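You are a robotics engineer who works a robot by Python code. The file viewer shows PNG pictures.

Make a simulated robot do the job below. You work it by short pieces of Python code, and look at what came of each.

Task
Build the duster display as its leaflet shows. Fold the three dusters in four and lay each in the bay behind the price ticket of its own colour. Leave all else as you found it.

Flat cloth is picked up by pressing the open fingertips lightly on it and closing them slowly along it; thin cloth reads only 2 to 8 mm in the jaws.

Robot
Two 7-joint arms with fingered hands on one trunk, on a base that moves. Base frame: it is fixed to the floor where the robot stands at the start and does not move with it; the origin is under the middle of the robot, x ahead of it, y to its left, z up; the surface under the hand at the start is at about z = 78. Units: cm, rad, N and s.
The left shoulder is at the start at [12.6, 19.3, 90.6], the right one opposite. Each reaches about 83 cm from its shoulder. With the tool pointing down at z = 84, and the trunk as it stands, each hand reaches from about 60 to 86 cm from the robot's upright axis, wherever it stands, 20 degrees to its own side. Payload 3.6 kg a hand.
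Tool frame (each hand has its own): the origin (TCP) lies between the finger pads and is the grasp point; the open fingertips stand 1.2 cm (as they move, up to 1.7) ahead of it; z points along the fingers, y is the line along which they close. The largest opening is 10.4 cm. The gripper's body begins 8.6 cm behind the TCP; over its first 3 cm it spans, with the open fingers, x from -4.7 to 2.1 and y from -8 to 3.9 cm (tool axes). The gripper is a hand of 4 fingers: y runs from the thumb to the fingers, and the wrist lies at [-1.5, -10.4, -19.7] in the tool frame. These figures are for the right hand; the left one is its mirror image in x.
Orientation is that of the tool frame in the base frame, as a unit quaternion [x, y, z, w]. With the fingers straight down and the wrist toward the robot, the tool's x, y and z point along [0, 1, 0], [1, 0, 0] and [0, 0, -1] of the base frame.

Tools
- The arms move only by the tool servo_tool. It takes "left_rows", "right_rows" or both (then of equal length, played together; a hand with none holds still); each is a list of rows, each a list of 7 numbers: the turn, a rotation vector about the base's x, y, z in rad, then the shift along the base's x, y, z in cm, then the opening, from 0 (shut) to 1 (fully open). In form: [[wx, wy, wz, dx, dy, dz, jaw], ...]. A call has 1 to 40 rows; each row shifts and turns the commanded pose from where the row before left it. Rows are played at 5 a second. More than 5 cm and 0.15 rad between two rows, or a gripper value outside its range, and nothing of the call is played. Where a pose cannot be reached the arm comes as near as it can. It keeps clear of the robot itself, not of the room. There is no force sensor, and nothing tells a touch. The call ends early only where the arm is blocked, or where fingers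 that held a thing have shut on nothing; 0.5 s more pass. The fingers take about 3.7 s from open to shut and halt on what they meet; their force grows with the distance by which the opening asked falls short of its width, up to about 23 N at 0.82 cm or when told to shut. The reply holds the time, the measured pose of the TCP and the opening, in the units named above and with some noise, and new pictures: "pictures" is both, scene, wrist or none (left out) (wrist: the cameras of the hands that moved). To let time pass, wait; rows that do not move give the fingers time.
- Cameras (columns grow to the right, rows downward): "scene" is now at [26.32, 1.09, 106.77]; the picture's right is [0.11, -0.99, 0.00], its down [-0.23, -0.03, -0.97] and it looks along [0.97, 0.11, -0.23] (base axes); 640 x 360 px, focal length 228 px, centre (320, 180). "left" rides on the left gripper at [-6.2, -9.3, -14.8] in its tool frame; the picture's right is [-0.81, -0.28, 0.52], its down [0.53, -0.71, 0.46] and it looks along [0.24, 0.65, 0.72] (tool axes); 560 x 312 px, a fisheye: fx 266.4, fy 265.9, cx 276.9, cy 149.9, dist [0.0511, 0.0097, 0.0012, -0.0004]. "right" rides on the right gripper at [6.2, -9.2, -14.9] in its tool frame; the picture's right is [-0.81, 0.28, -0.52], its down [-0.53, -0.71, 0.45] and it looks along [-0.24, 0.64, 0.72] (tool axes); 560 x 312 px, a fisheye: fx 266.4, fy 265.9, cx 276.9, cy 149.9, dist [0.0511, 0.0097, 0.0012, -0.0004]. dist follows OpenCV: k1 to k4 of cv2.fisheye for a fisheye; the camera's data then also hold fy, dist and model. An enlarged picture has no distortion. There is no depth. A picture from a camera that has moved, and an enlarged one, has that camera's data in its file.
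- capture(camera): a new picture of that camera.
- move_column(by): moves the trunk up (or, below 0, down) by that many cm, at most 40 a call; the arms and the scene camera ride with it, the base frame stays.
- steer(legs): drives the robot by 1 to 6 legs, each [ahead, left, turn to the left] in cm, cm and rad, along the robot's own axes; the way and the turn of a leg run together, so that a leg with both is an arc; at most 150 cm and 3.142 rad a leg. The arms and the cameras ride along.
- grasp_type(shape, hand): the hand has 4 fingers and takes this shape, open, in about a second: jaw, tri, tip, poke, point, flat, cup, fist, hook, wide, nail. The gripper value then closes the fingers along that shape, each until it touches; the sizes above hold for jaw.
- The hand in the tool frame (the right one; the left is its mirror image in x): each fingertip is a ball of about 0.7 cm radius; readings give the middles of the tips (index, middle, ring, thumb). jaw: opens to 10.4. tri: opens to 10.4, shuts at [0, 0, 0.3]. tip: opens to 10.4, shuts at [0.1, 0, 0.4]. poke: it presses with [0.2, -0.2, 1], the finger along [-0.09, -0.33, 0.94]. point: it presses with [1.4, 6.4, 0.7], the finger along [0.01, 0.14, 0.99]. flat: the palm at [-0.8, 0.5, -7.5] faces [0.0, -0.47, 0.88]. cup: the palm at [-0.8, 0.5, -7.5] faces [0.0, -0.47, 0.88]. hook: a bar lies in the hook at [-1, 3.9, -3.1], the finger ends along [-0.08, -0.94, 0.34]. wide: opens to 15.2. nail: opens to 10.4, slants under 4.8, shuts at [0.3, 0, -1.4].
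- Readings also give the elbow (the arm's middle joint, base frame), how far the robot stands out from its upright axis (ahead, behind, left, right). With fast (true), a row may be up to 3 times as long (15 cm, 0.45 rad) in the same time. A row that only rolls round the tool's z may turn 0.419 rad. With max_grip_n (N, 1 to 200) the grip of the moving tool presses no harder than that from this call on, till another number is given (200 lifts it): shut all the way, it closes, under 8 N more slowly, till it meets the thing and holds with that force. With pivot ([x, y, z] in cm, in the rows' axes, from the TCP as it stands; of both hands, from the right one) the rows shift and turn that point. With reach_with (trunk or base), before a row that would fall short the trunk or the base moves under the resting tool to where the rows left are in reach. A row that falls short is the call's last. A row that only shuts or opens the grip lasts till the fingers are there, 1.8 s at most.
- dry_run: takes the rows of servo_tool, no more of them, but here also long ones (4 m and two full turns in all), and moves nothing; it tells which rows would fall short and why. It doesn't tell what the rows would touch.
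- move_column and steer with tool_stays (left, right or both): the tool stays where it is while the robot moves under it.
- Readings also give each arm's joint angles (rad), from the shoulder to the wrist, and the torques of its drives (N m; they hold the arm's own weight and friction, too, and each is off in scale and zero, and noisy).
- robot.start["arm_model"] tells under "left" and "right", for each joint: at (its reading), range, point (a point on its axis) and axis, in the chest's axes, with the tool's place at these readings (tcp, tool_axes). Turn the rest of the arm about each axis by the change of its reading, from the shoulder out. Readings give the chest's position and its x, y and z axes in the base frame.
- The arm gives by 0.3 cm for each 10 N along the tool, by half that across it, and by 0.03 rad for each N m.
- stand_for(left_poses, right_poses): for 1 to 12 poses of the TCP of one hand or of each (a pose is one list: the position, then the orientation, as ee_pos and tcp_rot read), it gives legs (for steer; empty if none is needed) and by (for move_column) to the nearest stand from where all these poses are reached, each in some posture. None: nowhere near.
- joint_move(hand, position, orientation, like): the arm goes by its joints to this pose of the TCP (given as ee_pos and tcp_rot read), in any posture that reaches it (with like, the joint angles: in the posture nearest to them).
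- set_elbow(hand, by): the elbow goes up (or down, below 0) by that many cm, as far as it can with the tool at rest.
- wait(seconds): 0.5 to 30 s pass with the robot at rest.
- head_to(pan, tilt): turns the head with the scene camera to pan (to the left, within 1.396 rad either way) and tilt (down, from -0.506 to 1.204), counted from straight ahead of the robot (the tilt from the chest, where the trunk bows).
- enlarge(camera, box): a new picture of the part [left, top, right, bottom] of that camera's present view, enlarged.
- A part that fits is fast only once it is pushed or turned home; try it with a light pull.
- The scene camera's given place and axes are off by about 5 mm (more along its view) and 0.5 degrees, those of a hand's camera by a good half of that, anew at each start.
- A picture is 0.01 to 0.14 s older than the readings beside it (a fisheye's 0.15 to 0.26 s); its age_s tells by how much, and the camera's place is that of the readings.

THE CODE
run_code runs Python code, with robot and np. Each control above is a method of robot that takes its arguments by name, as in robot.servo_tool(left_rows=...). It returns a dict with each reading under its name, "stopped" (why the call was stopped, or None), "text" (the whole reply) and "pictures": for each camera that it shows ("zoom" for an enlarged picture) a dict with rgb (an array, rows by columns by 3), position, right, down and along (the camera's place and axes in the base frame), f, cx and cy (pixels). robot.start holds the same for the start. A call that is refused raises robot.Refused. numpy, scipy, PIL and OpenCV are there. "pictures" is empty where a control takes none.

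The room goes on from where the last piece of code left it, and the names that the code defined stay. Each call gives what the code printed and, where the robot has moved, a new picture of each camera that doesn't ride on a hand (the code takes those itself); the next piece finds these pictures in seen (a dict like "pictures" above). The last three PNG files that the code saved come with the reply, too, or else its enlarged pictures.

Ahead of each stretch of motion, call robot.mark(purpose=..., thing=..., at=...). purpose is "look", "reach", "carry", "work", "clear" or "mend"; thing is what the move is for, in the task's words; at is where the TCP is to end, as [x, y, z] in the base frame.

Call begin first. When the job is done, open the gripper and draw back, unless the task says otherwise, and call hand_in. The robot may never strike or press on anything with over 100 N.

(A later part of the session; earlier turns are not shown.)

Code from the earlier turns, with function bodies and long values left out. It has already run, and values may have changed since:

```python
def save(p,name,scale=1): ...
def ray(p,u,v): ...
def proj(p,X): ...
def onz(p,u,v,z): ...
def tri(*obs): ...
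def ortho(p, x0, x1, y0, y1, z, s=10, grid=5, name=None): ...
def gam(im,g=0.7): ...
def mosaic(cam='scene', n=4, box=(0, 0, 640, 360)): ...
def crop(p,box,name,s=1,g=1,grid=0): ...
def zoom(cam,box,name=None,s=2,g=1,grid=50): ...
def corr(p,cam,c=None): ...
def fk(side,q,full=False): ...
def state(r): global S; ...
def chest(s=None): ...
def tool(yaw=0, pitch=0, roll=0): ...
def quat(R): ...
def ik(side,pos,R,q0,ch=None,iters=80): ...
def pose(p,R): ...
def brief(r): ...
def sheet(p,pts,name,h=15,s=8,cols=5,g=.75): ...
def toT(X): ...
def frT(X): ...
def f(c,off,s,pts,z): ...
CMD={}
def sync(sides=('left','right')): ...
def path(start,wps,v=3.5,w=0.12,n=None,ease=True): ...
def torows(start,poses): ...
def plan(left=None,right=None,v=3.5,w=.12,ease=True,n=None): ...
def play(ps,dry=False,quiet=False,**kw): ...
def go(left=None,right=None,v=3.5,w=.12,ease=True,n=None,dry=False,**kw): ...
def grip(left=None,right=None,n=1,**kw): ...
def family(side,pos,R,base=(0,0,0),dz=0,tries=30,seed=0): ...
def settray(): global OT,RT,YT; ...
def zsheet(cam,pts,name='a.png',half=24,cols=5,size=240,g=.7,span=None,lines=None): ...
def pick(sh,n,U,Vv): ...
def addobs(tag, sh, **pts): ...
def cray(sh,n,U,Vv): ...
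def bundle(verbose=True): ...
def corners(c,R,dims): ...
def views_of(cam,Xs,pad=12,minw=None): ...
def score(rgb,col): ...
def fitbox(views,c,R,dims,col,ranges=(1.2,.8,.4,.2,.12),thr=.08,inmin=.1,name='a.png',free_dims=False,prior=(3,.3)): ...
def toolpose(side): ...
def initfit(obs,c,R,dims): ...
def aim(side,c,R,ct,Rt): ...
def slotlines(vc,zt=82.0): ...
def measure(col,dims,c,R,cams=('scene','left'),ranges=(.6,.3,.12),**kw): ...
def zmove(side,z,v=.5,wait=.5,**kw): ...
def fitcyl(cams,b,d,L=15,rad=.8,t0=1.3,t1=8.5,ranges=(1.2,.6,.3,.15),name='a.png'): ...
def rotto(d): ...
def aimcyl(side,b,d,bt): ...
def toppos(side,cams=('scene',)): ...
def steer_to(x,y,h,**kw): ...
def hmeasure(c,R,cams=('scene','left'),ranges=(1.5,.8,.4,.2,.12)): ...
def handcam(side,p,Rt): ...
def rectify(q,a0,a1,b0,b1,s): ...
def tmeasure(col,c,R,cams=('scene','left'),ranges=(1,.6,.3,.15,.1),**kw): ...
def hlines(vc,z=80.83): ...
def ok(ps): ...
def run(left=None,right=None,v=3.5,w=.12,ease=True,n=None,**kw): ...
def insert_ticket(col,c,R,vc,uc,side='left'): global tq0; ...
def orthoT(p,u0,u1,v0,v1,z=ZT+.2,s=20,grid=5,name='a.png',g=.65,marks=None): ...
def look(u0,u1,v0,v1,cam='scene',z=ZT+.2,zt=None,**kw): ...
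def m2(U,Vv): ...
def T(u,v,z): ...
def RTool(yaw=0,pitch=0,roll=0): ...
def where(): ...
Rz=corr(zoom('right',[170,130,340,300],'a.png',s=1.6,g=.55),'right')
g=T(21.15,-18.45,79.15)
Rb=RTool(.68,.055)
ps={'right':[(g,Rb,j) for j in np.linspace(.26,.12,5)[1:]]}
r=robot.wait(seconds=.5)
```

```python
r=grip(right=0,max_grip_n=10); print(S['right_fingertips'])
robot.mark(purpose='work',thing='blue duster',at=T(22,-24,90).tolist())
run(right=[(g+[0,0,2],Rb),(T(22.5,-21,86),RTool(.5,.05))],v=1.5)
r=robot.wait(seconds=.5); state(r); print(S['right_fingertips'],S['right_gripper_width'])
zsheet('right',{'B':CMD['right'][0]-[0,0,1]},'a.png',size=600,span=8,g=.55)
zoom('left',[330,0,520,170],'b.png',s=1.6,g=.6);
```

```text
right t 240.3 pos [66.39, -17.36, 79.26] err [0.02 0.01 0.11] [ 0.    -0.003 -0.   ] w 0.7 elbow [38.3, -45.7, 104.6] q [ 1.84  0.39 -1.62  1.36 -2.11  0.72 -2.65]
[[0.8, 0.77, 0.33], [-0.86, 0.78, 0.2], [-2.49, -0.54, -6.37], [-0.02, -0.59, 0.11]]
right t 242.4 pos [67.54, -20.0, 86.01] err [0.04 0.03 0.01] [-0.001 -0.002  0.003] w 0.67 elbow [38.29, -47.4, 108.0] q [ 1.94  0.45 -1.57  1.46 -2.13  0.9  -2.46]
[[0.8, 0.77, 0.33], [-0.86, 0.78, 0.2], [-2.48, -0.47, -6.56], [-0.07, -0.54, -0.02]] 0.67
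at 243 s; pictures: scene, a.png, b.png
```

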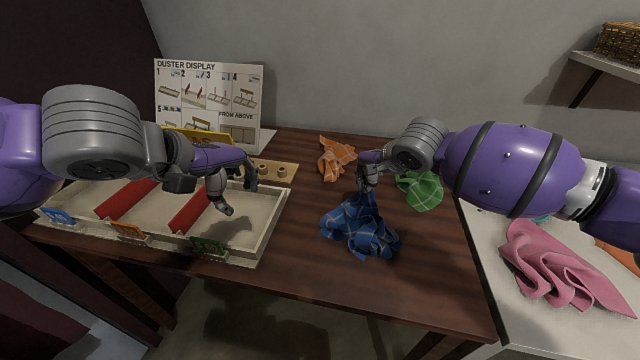

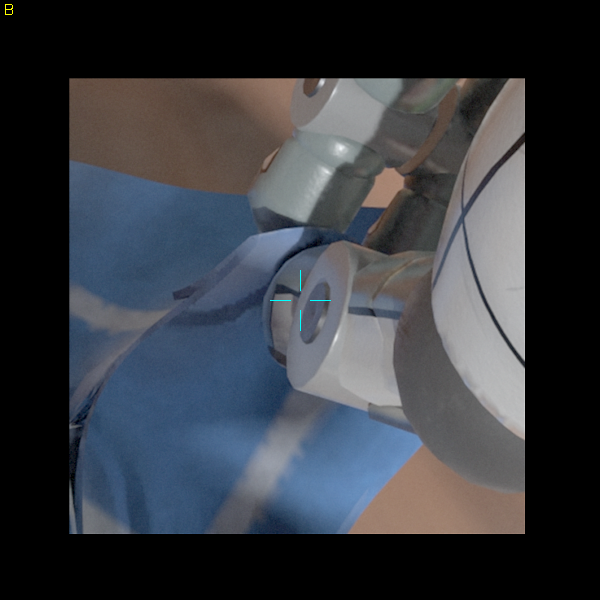

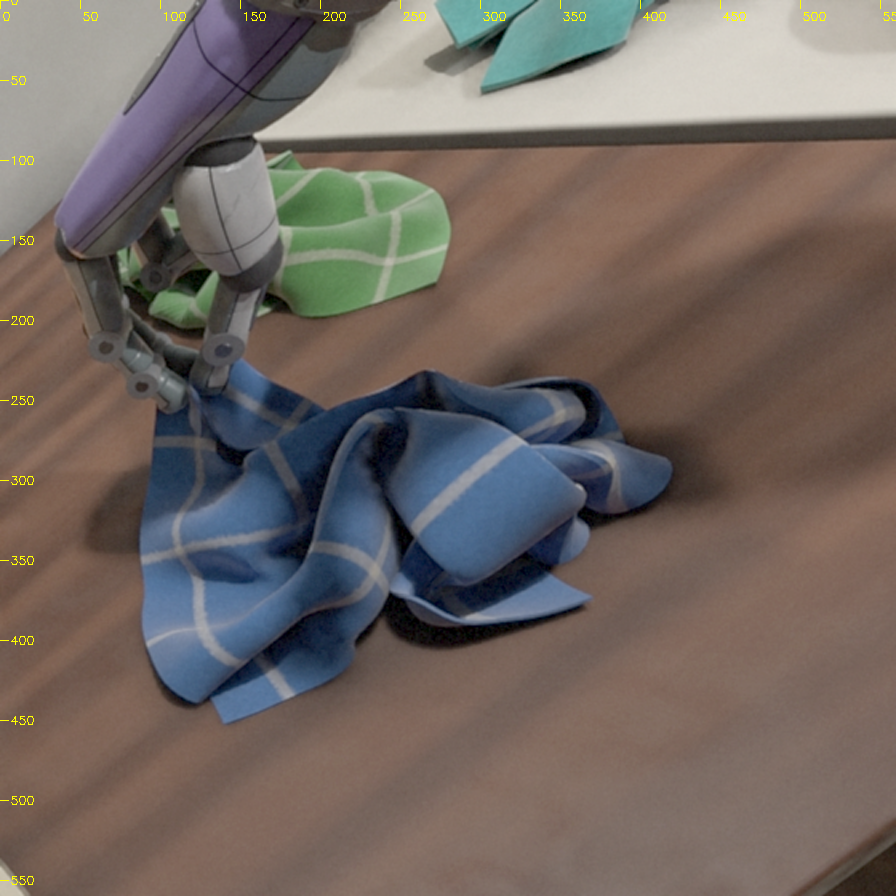

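```python
run(right=[(T(25,-24.5,90.5),RTool(.35,.05))],v=1.5)
r=robot.wait(seconds=.5); state(r); print(S['right_gripper_width'])
Lz=corr(zoom('left',[320,0,520,170],'a.png',s=1.6,g=.6),'left')
Sz=corr(zoom('scene',[305,160,425,272],'b.png',s=2,g=.6),'scene')
zsheet('right',{'B':CMD['right'][0]-[0,0,1]},'c.png',size=600,span=8,g=.55);
```

```text
right t 244.5 pos [69.69, -23.78, 90.49] err [ 0.   -0.05 -0.01] [ 0.002 -0.001  0.004] w 0.67 elbow [38.2, -48.3, 110.2] q [ 2.02  0.48 -1.53  1.43 -2.1   1.   -2.41]
0.67
at 245 s; pictures: scene, a.png, b.png, c.png
```

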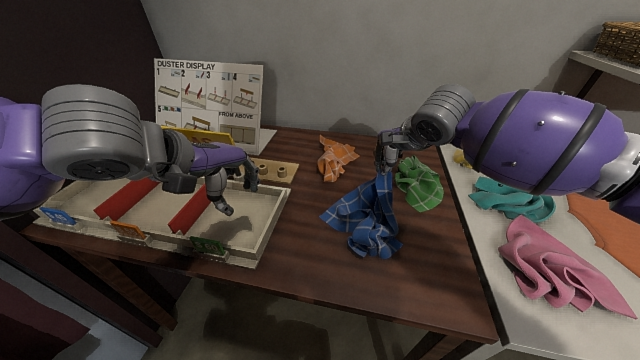

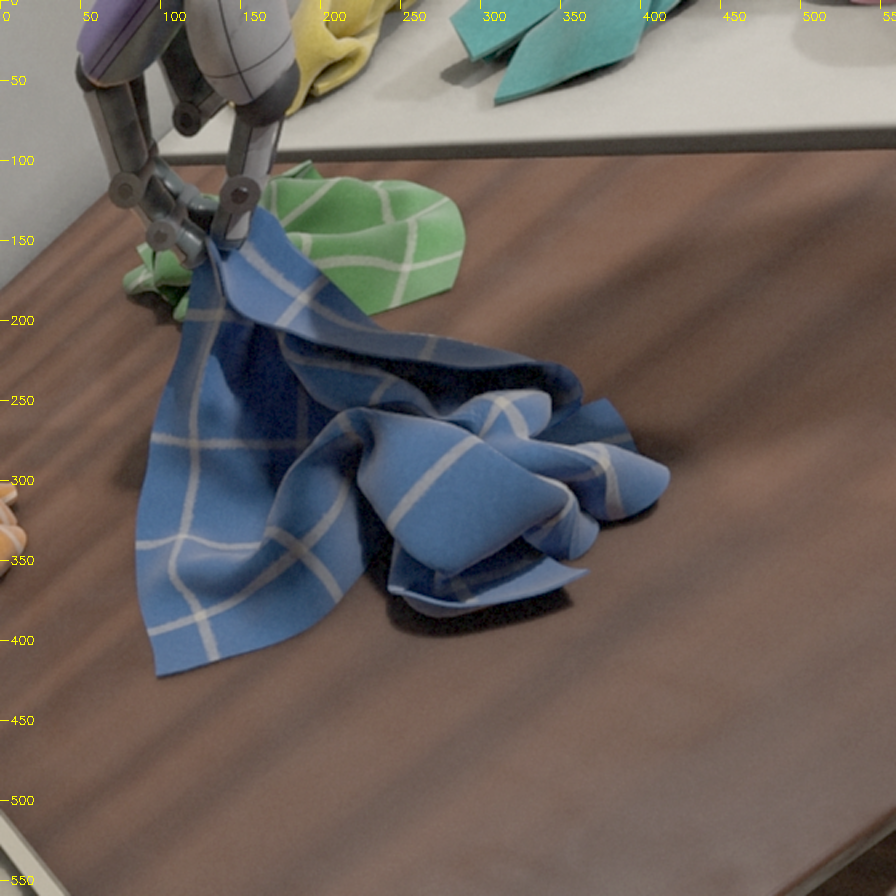

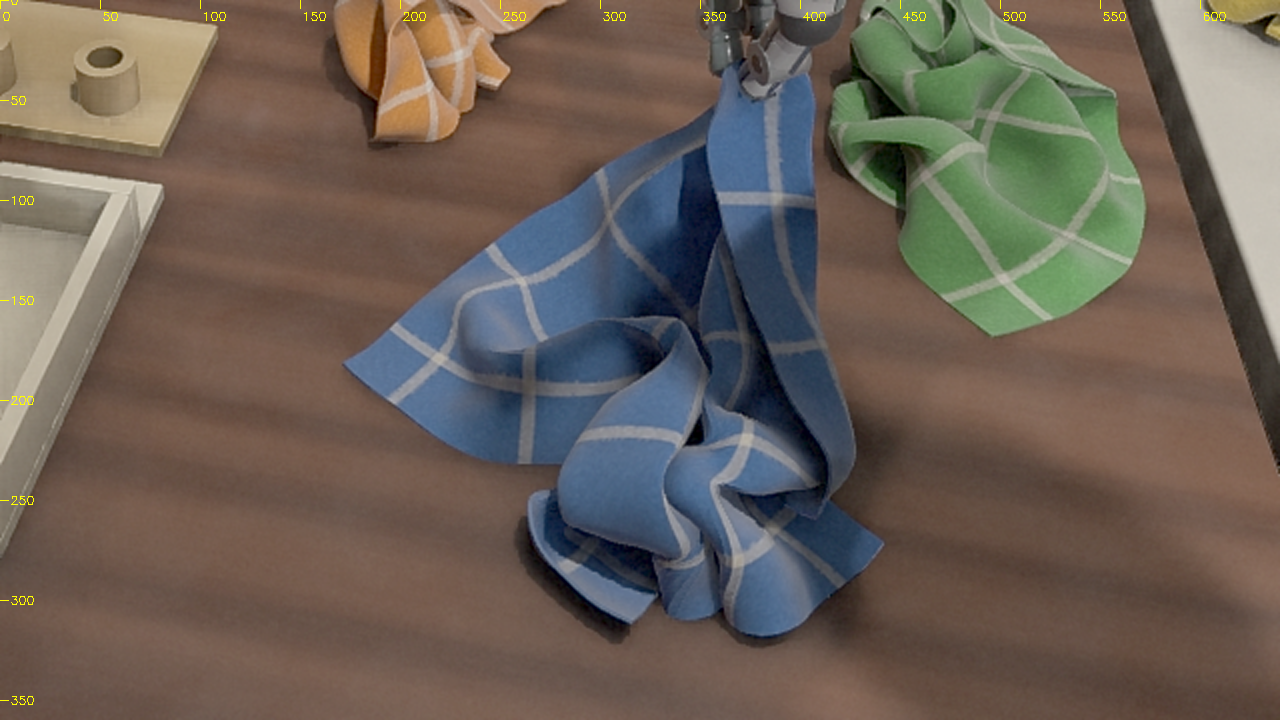

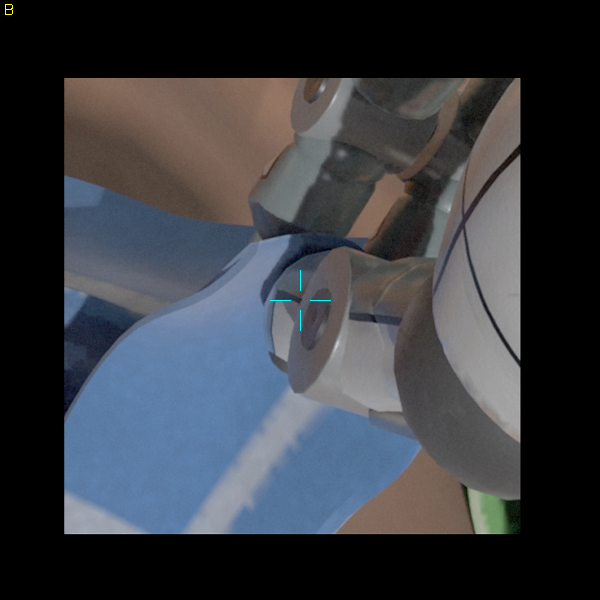

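```python
for n,a,b in[('A',(345,365),(157,676)),('A-B l1',(395,324),(149,633)),('A-B l2',(490,246),(137,545)),('A-B l3',(600,171),(151,438)),('A-C l1',(392,402),(215,660)),('A-C l2',(526,463),(338,601)),('C',(630,624),(588,572)),('D',(883,545),(608,399)),('x',(441,361),(200,615))]:
    X,e=tri((Sz,a[0]/2,a[1]/2),(Lz,b[0]/1.6,b[1]/1.6)); print(n,toT(X),e)
orthoT(Sz,2,30,-36,-4,s=28,grid=2,name='a.png');
```

```text
A [ 17.61 -10.23  78.15] [0.01, 0.01]
A-B l1 [ 20.24 -11.81  78.09] [0.06, 0.06]
A-B l2 [ 24.85 -15.17  79.01] [0.01, 0.01]
A-B l3 [ 27.33 -19.43  82.08] [0.0, 0.0]
A-C l1 [ 16.04 -12.48  78.25] [0.0, 0.0]
A-C l2 [ 14.47 -18.08  77.88] [0.02, 0.02]
C [  7.24 -22.32  79.75] [0.04, 0.04]
D [ 13.29 -31.29  78.3 ] [0.02, 0.02]
x [ 18.85 -14.04  78.03] [0.07, 0.07]
at 245 s; pictures: a.png
```

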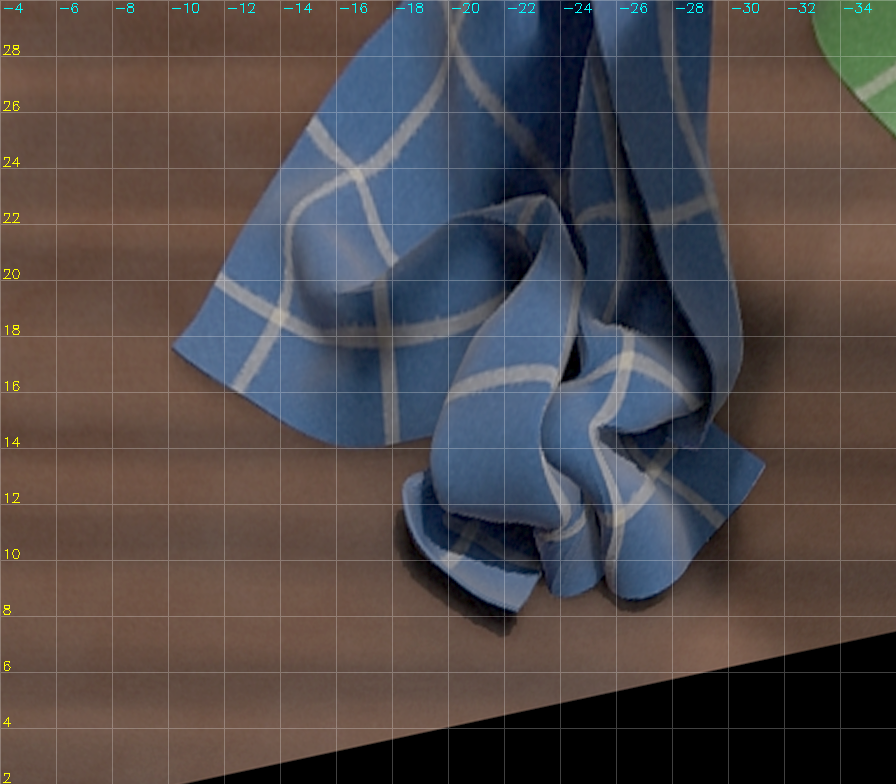

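```python
def jaw_for(sp): return (sp-1.35)/10.4
def pinch_pose(thumb,yaw,sp=4.0,z=78.97,pitch=.05,roll=0):
    d=np.array([np.cos(yaw),np.sin(yaw)]); c=np.array(thumb)+d*sp/2
    return T(c[0],c[1],z),RTool(yaw,pitch,roll),jaw_for(sp)
def close_on(sides,n=10):
    ps={s:[(CMD[s][0],CMD[s][1],j) for j in np.linspace(CMD[s][2],.12,5)[1:]]+[(CMD[s][0],CMD[s][1],0.)] for s in sides}
    r=play(ps,max_grip_n=n)
    for s in sides: print(s,S[s+'_fingertips'])
g,Rg,j=pinch_pose((17.9,-11.05),-1.25)
robot.mark(purpose='reach',thing='blue duster corner',at=g.tolist())
run(left=[(T(14,-7,89),RTool(-.9,.08),.32),(g+[0,0,3],Rg,j),(g,Rg,j)],v=2.6,w=.13)
close_on(['left'])
r=robot.wait(seconds=.5); state(r); print(S['left_gripper_width'])
zsheet('left',{'A':g},'a.png',size=600,span=7,g=.55)
zsheet('scene',{'A':g},'b.png',size=600,span=14,g=.55);
```

```text
left t 248.6 pos [64.3, -11.68, 79.32] err [ 0.07 -0.01  0.35] [-0.005  0.001 -0.001] w 2.86 elbow [40.8, 17.2, 104.4] q [ 1.8   0.6  -1.51  1.26  1.85 -0.83 -0.81]
left t 250.5 pos [64.21, -11.72, 79.04] err [-0.02 -0.05  0.07] [-0.005  0.001 -0.001] w 1.04 elbow [40.7, 17.2, 104.3] q [ 1.79  0.6  -1.51  1.27  1.85 -0.83 -0.81]
left [[-0.74, 0.89, 0.24], [0.97, 0.97, 0.17], [2.45, -0.48, -6.52], [-0.14, -0.32, 0.03]]
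0.92
at 251 s; pictures: scene, a.png, b.png
```

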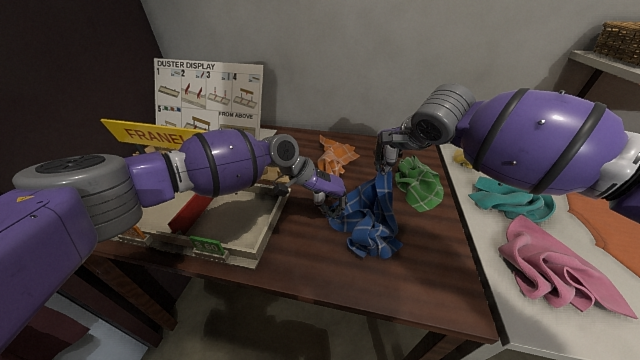

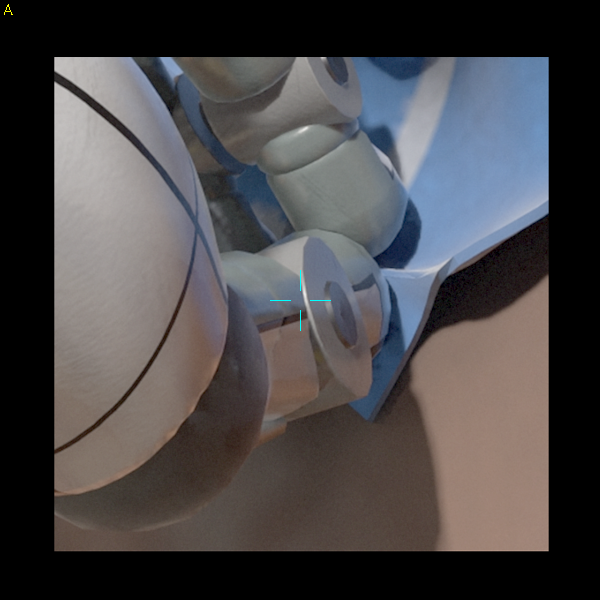

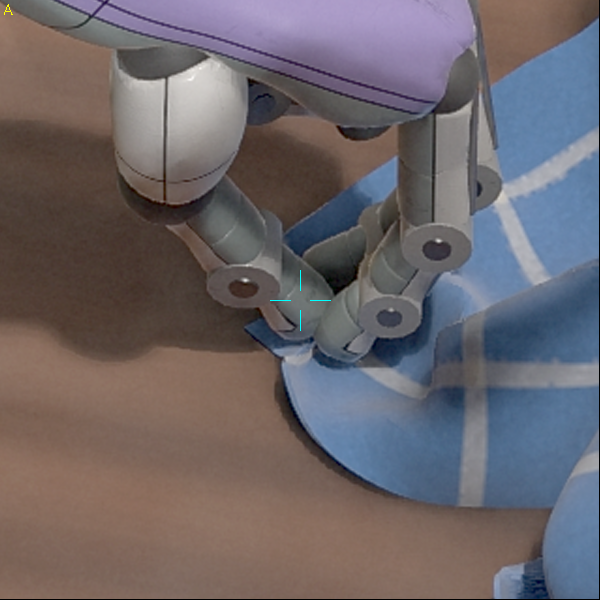

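```python
robot.mark(purpose='work',thing='blue duster',at=T(25,-10.5,96).tolist())
run(left=[(g+[0,0,2.5],Rg),(T(22,-11.5,88),RTool(-1.1,.05)),(T(25,-10.5,96),RTool(-.9,.05))],right=[(T(26,-26,93),RTool(.35,.05)),(T(26.5,-28.5,97),RTool(.35,.05))],v=2)
r=robot.wait(seconds=.5); state(r); where()
Sz=corr(zoom('scene',[280,110,440,272],'b.png',s=2,g=.6),'scene')
zsheet('left',{'A':CMD['left'][0]-[0,0,1]},'a.png',size=600,span=7,g=.55);
```

```text
STOPPED stopped in row 6 (left hand): the held thing left the tool; the commanded pose is now the measured one
left t 252.6 pos [67.01, -10.72, 86.76] err [0. 0. 0.] [0. 0. 0.] w 0.0 elbow [41.4, 17.9, 108.4] q [ 1.94  0.63 -1.51  1.29  1.83 -0.89 -0.61]
right t 252.6 pos [70.68, -25.65, 93.47] err [0. 0. 0.] [0. 0. 0.] w 0.67 elbow [38.0, -48.9, 111.6] q [ 2.06  0.5  -1.5   1.39 -2.01  1.02 -2.5 ]
left [ 21.23 -11.77  86.77] w 0.0 elbow [ -6.75  14.56 108.4 ]
right [ 26.15 -26.33  93.47] w 0.67 elbow [ -4.42 -52.29 111.6 ]
at 253 s; pictures: scene, b.png, a.png
```

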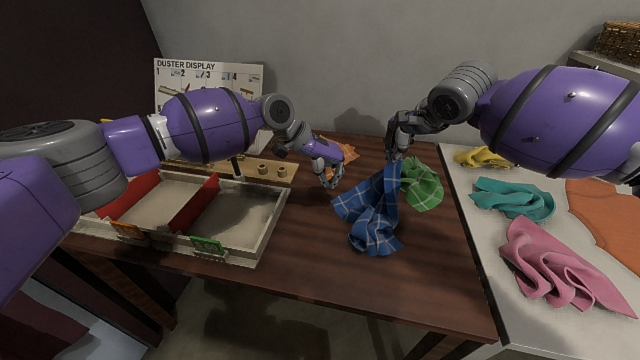

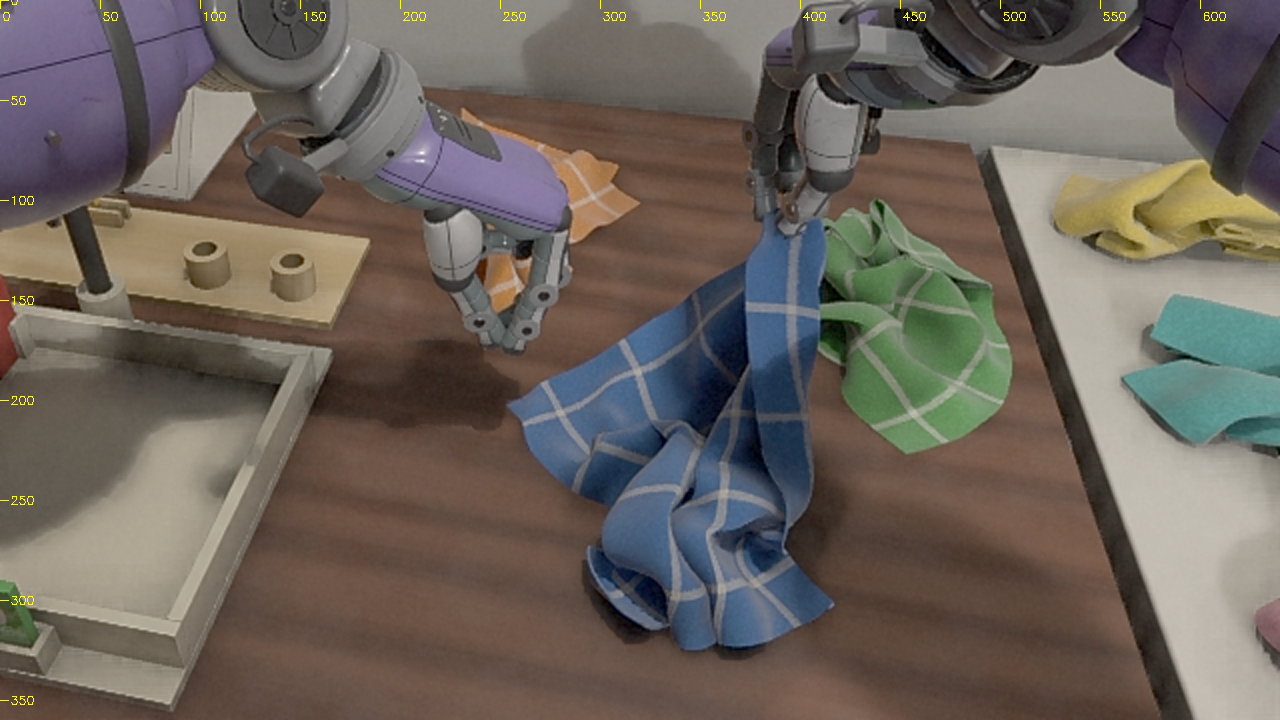

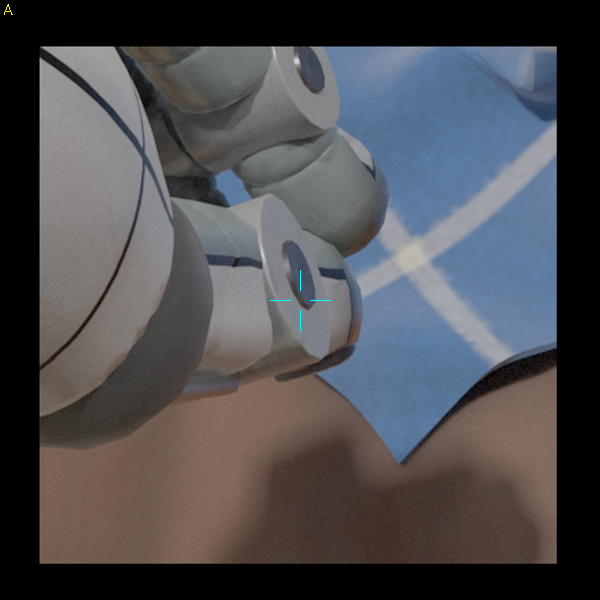

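```python
Lz=corr(zoom('left',[240,100,460,300],'a.png',s=1.8,g=.6),'left')
for n,a in[('A',(508,405)),('x',(560,410)),('lB',(543,382)),('lC',(525,423))]:
    print(n,[proj(Lz,onz(Sz,a[0]/2,a[1]/2,z_)).round(0)*1.8 for z_ in(78.2,79.2,80.2)])
```

```text
A [array([259.2, 558. ]), array([277.2, 540. ]), array([295.2, 520.2])]
x [array([259.2, 441. ]), array([275.4, 421.2]), array([291.6, 401.4])]
lB [array([185.4, 495. ]), array([198., 477.]), array([214.2, 457.2])]
lC [array([307.8, 505.8]), array([325.8, 487.8]), array([345.6, 466.2])]
at 253 s; pictures: a.png
```

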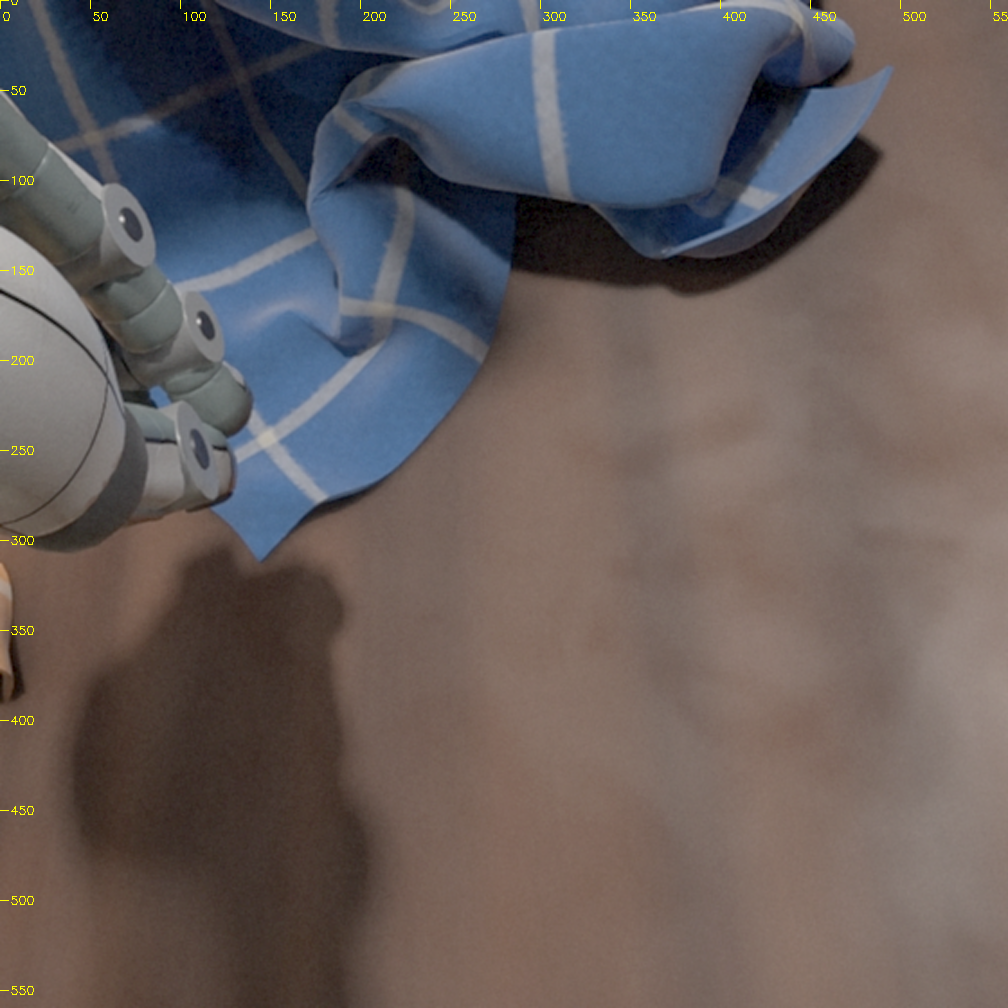

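```python
a=toT(onz(Sz,254,202.5,78.2)); x=toT(tri((Sz,280,205),(Lz,267/1.8,438/1.8))[0]); print(a,x)
d=(x-a)[:2]; d/=np.linalg.norm(d); yw=np.arctan2(d[1],d[0]); print(yw)
g,Rg,j=pinch_pose(a[:2]+.9*d,yw,sp=5.4,z=79.0)
robot.mark(purpose='mend',thing='blue duster corner',at=g.tolist())
run(left=[(g+[0,0,3.5],Rg,j),(g,Rg,j)],v=1.3,w=.1)
def close_on(sides,n=14,dz=-.08):
    K=int(np.ceil(max(CMD[s][2] for s in sides)/.045))
    ps={s:[(CMD[s][0]+[0,0,dz*k/K],CMD[s][1],CMD[s][2]*(1-k/K)) for k in range(1,K+1)] for s in sides}
    for s in sides: ps[s]+=[ps[s][-1]]*2
    r=play(ps,max_grip_n=n)
    for s in sides: print(s,S[s+'_fingertips'])
close_on(['left'])
r=robot.wait(seconds=.5); state(r); print(S['left_gripper_width'])
zsheet('left',{'A':g},'a.png',size=600,span=7,g=.55)
zsheet('scene',{'A':g},'b.png',size=600,span=14,g=.55);
```

```text
[ 23.8  -12.13  78.2 ] [ 23.72 -15.42  78.47]
-1.595107645429113
DRY RUN: left hand would fall short: row 9 (row 9: the arm is stretched; short by 1.0 cm and 0.0 rad; the last pose is in reach with the trunk moved by -5.0 cm; with reach_with the robot looks for a place from which the rows are in reach)
left fingertips at the last pose, as now bent (base frame): [[68.3, -15.3, 78.6], [69.9, -15.4, 78.6], [71.7, -14.3, 85.1], [69.2, -14.5, 78.7]]
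Traceback (most recent call last):
  File "code98", line 6, in <module>
    run(left=[(g+[0,0,3.5],Rg,j),(g,Rg,j)],v=1.3,w=.1)
    ~~~^^^^^^^^^^^^^^^^^^^^^^^^^^^^^^^^^^^^^^^^^^^^^^^
  File "code80", line 11, in run
    if not ok(ps): raise RuntimeError('not reachable')
                   ^^^^^^^^^^^^^^^^^^^^^^^^^^^^^^^^^^^
RuntimeError: not reachable
at 253 s; pictures: scene
```

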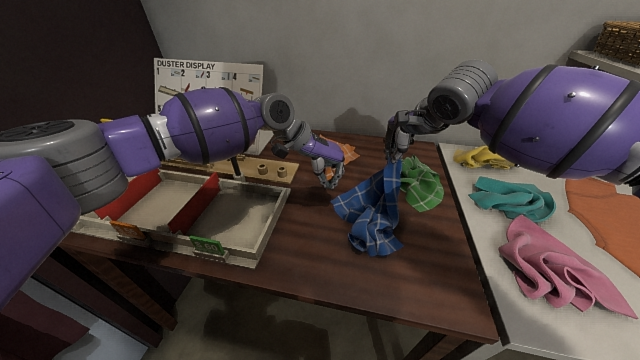

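```python
g,Rg,j=pinch_pose((23.6,-13.05),-1.27,sp=5.4,z=79.0)
run(left=[(g+[0,0,3.5],Rg,j),(g,Rg,j)],v=1.3,w=.1)
def close_on(sides,n=14,dz=-.08):
    K=int(np.ceil(max(CMD[s][2] for s in sides)/.045))
    ps={s:[(CMD[s][0]+[0,0,dz*k/K],CMD[s][1],CMD[s][2]*(1-k/K)) for k in range(1,K+1)] for s in sides}
    for s in sides: ps[s]+=[ps[s][-1]]*2
    r=play(ps,max_grip_n=n)
    for s in sides: print(s,S[s+'_fingertips'])
close_on(['left'])
r=robot.wait(seconds=.5); state(r); print(S['left_gripper_width'])
zsheet('left',{'A':g},'a.png',size=600,span=7,g=.55)
zsheet('scene',{'A':g},'b.png',size=600,span=14,g=.55);
```

```text
left t 255.7 pos [69.86, -14.87, 79.37] err [ 0.01 -0.03  0.37] [-0.002 -0.001  0.005] w 3.86 elbow [43.2, 8.9, 103.9] q [ 1.8   0.32 -1.4   0.78  1.91 -0.97 -1.04]
left t 259.0 pos [69.9, -14.88, 79.13] err [ 0.05 -0.04  0.21] [-0.004 -0.003 -0.005] w 0.9 elbow [43.2, 8.7, 103.7] q [ 1.8   0.32 -1.4   0.77  1.92 -0.98 -1.06]
left [[-0.83, 1.05, 0.29], [0.89, 1.04, 0.31], [2.53, -0.42, -6.51], [-0.09, -0.42, 0.0]]
0.9
at 260 s; pictures: scene, a.png, b.png
```

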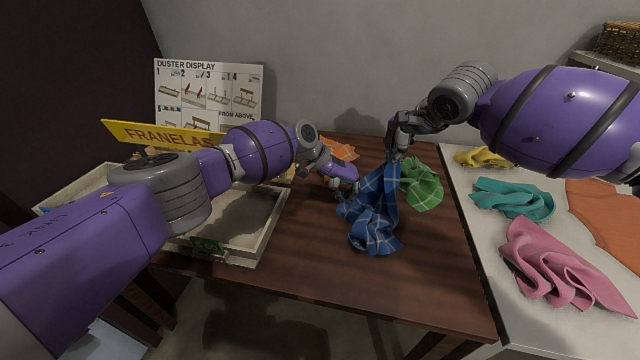

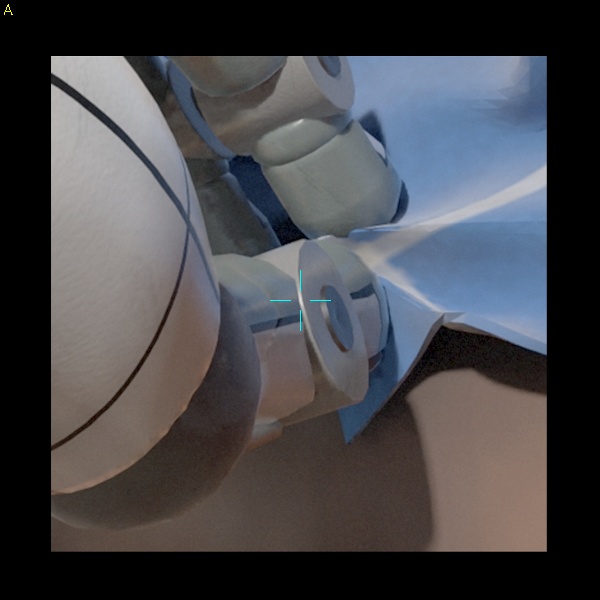

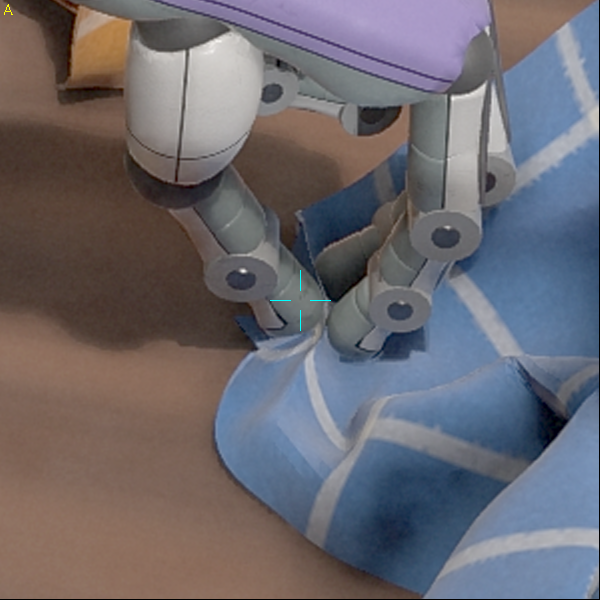

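```python
robot.mark(purpose='work',thing='blue duster',at=T(24,-11.5,97).tolist())
run(left=[(g+[0,0,2.5],Rg),(T(24,-13.5,88),RTool(-1.15,.05)),(T(24,-11.5,97),RTool(-1.0,.05))],right=[(T(25.5,-27,95),RTool(.35,.05)),(T(25,-28,97.5),RTool(.35,.05))],v=1.6)
r=robot.wait(seconds=.5); state(r); where()
Sz=corr(zoom('scene',[280,100,440,272],'b.png',s=2,g=.6),'scene')
zsheet('left',{'A':CMD['left'][0]-[0,0,1]},'a.png',size=600,span=7,g=.55);
```

```text
left t 262.9 pos [69.8, -10.7, 97.01] err [-0.   -0.01  0.01] [ 0.001  0.    -0.004] w 0.87 elbow [42.3, 16.7, 113.6] q [ 2.14  0.58 -1.5   1.22  1.84 -1.02 -0.44]
right t 262.9 pos [69.36, -27.15, 97.56] err [-0.03  0.07  0.06] [ 0.002 -0.001  0.004] w 0.67 elbow [37.1, -50.6, 113.3] q [ 2.13  0.56 -1.46  1.46 -1.96  1.1  -2.52]
left [ 24.01 -11.54  96.99] w 0.87 elbow [ -5.75  13.44 113.6 ]
right [ 24.97 -27.94  97.5 ] w 0.67 elbow [ -5.17 -54.06 113.3 ]
at 264 s; pictures: scene, b.png, a.png
```

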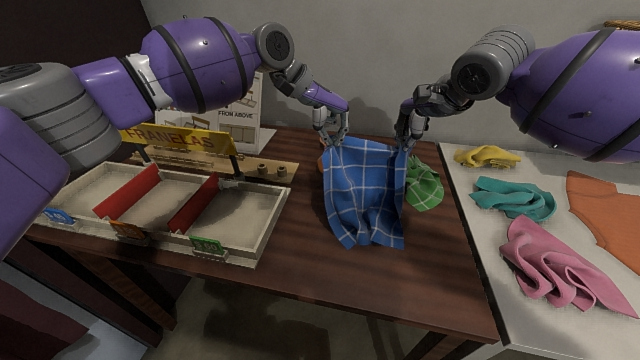

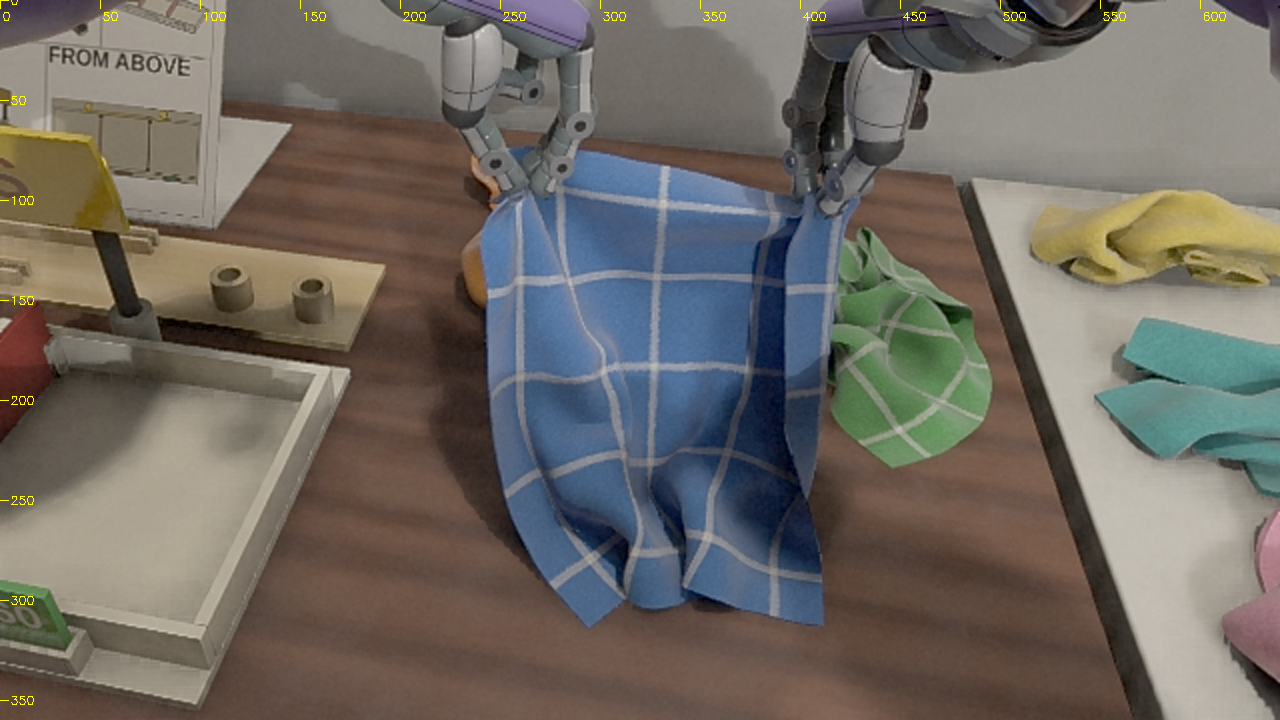

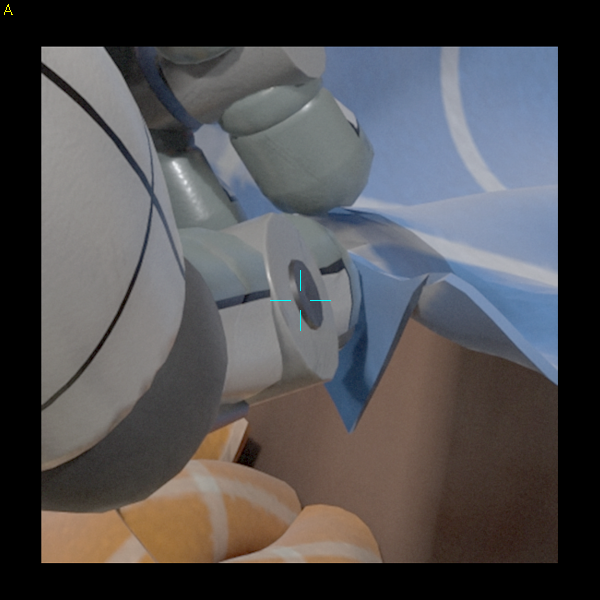

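```python
print('C',toT(onz(Sz,589/2,627/2,78.2)),'D',toT(onz(Sz,823/2,625/2,78.2)))
robot.mark(purpose='work',thing='blue duster',at=T(30,-27,84).tolist())
run(left=[(T(28,-11,90),RTool(-.8,.15)),(T(29.5,-10.5,85),RTool(-.7,.2))],right=[(T(29,-27.5,90),RTool(.35,.15)),(T(30.5,-27,84),RTool(.35,.2))],v=2)
grip(right=.25,quiet=True)
robot.mark(purpose='reach',thing='blue duster corner',at=T(12,-20,79).tolist())
run(right=[(T(29,-28,89),RTool(.3,.15),.35),(T(14,-25,90),RTool(.1,.05),.38)],v=3)
r=robot.wait(seconds=.5); state(r); where()
Sz=corr(zoom('scene',[290,160,430,272],'a.png',s=2,g=.6),'scene')
Rz=corr(zoom('right',[60,100,290,312],'b.png',s=1.6,g=.6),'right')
```

```text
C [  9.15 -18.8   78.2 ] D [ 11.98 -31.36  78.2 ]
left t 266.2 pos [75.41, -10.21, 84.91] err [ 0.04 -0.04 -0.09] [0.    0.001 0.001] w 0.87 elbow [42.1, 15.7, 107.1] q [ 1.91  0.55 -1.55  1.11  1.64 -0.58 -0.24]
right t 266.2 pos [74.97, -26.67, 83.97] err [ 0.02  0.02 -0.03] [ 0.001 -0.001  0.002] w 0.67 elbow [37.8, -47.6, 105.7] q [ 1.86  0.45 -1.52  1.21 -2.25  0.69 -2.46]
right t 270.0 pos [58.66, -23.33, 89.96] err [-0.02 -0.04 -0.04] [-0.    -0.004  0.003] w 3.78 elbow [36.0, -51.7, 108.8] q [ 1.96  0.61 -1.51  1.97 -2.37  1.39 -1.83]
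left [ 29.51 -10.51  84.96] w 0.87 elbow [ -5.87  12.52 107.1 ]
right [ 14.   -25.02  89.94] w 3.78 elbow [ -6.17 -55.25 108.8 ]
at 270 s; pictures: scene, a.png, b.png
```

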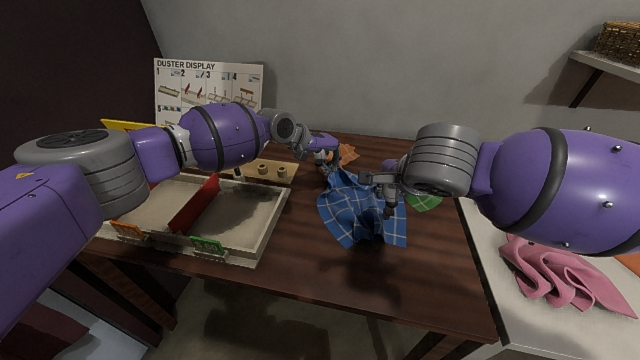

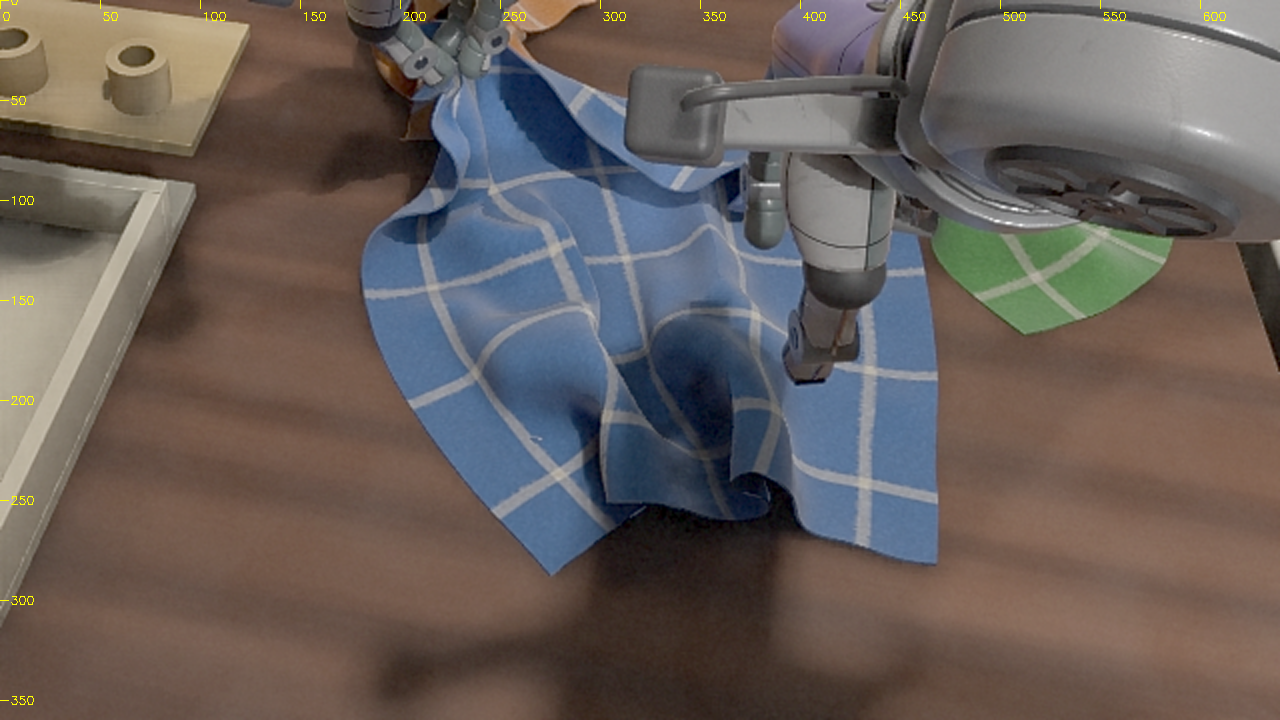

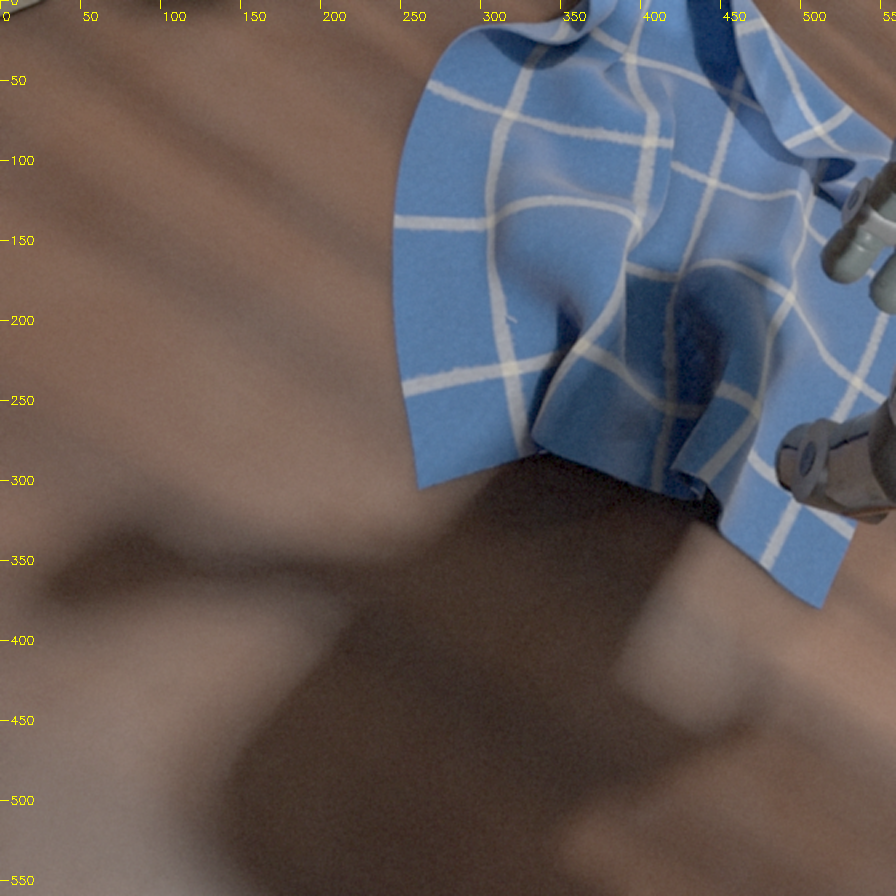

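```python
a=toT(tri((Sz,552/2,575/2),(Rz,419/1.6,489/1.6))[0]); x=toT(tri((Sz,557/2,477/2),(Rz,512/1.6,370/1.6))[0]); print(a,x, toT(tri((Sz,607/2,502/2),(Rz,533/1.6,442/1.6))[0]))
d=(x-a)[:2]; d/=np.linalg.norm(d); yw=np.arctan2(d[1],d[0]); print(yw)
g,Rg,j=pinch_pose(a[:2]+.8*d,yw+.08,sp=5.1,z=79.02,pitch=.07)
run(right=[(g+[0,0,3.5],Rg,j),(g,Rg,j)],v=1.8,w=.1)
close_on(['right'])
r=robot.wait(seconds=.5); state(r); print(S['right_gripper_width'])
zsheet('right',{'C':g},'a.png',size=600,span=7,g=.55);
```

```text
[  9.39 -18.47  78.01] [ 14.18 -18.21  77.33] [ 11.7  -20.19  79.7 ]
0.05422653553391325
right t 272.9 pos [57.99, -16.16, 79.43] err [-0.01  0.13  0.41] [-0.    -0.002  0.004] w 3.7 elbow [37.8, -45.6, 102.8] q [ 1.78  0.39 -1.65  1.8  -2.63  1.31 -1.69]
right t 278.0 pos [57.95, -16.17, 79.23] err [-0.05  0.12  0.29] [-0.    -0.005  0.004] w 0.0 elbow [37.8, -45.6, 102.7] q [ 1.78  0.39 -1.65  1.8  -2.64  1.31 -1.68]
right [[0.89, 0.19, 0.41], [-0.84, 0.13, 0.38], [-2.54, -0.63, -6.42], [0.09, -0.13, 0.34]]
0.0
at 278 s; pictures: scene, a.png
```

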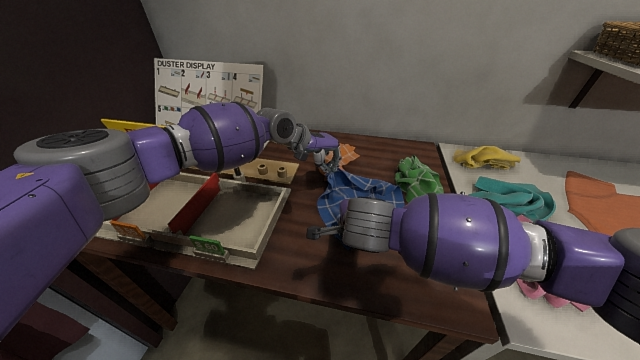

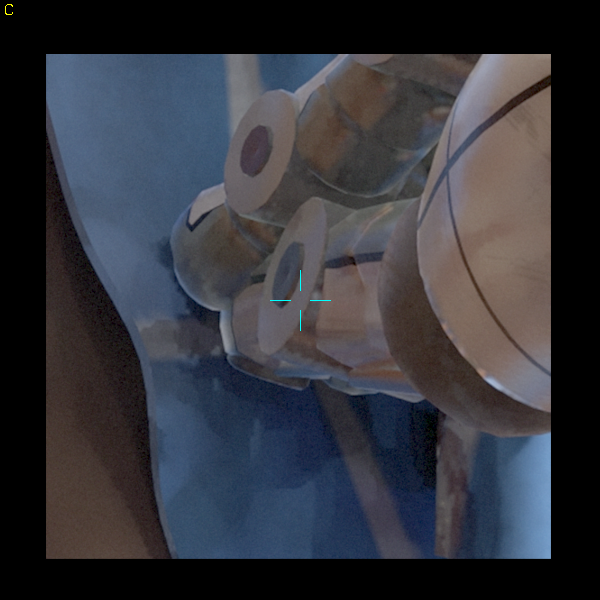

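```python
robot.mark(purpose='mend',thing='blue duster corner',at=g.tolist())
Rg=RTool(yw+.08,.0)
run(right=[(g+[0,0,1.0],Rg,0),(g+[0,0,2.5],Rg,.1)],v=1.2,quiet=True)
grip(right=j,quiet=True)
r=robot.wait(seconds=.5); state(r); print(S['right_fingertips'])
Rz=corr(zoom('right',[170,130,340,300],None),'right')
orthoT(Rz,6,20,-25,-11,z=78.15,s=50,grid=2,name='a.png',g=.55);
```

```text
[[0.89, 2.65, 0.35], [-0.72, 2.61, 0.39], [-2.52, -0.76, -5.47], [-0.04, -2.75, 0.34]]
at 281 s; pictures: scene, a.png
```

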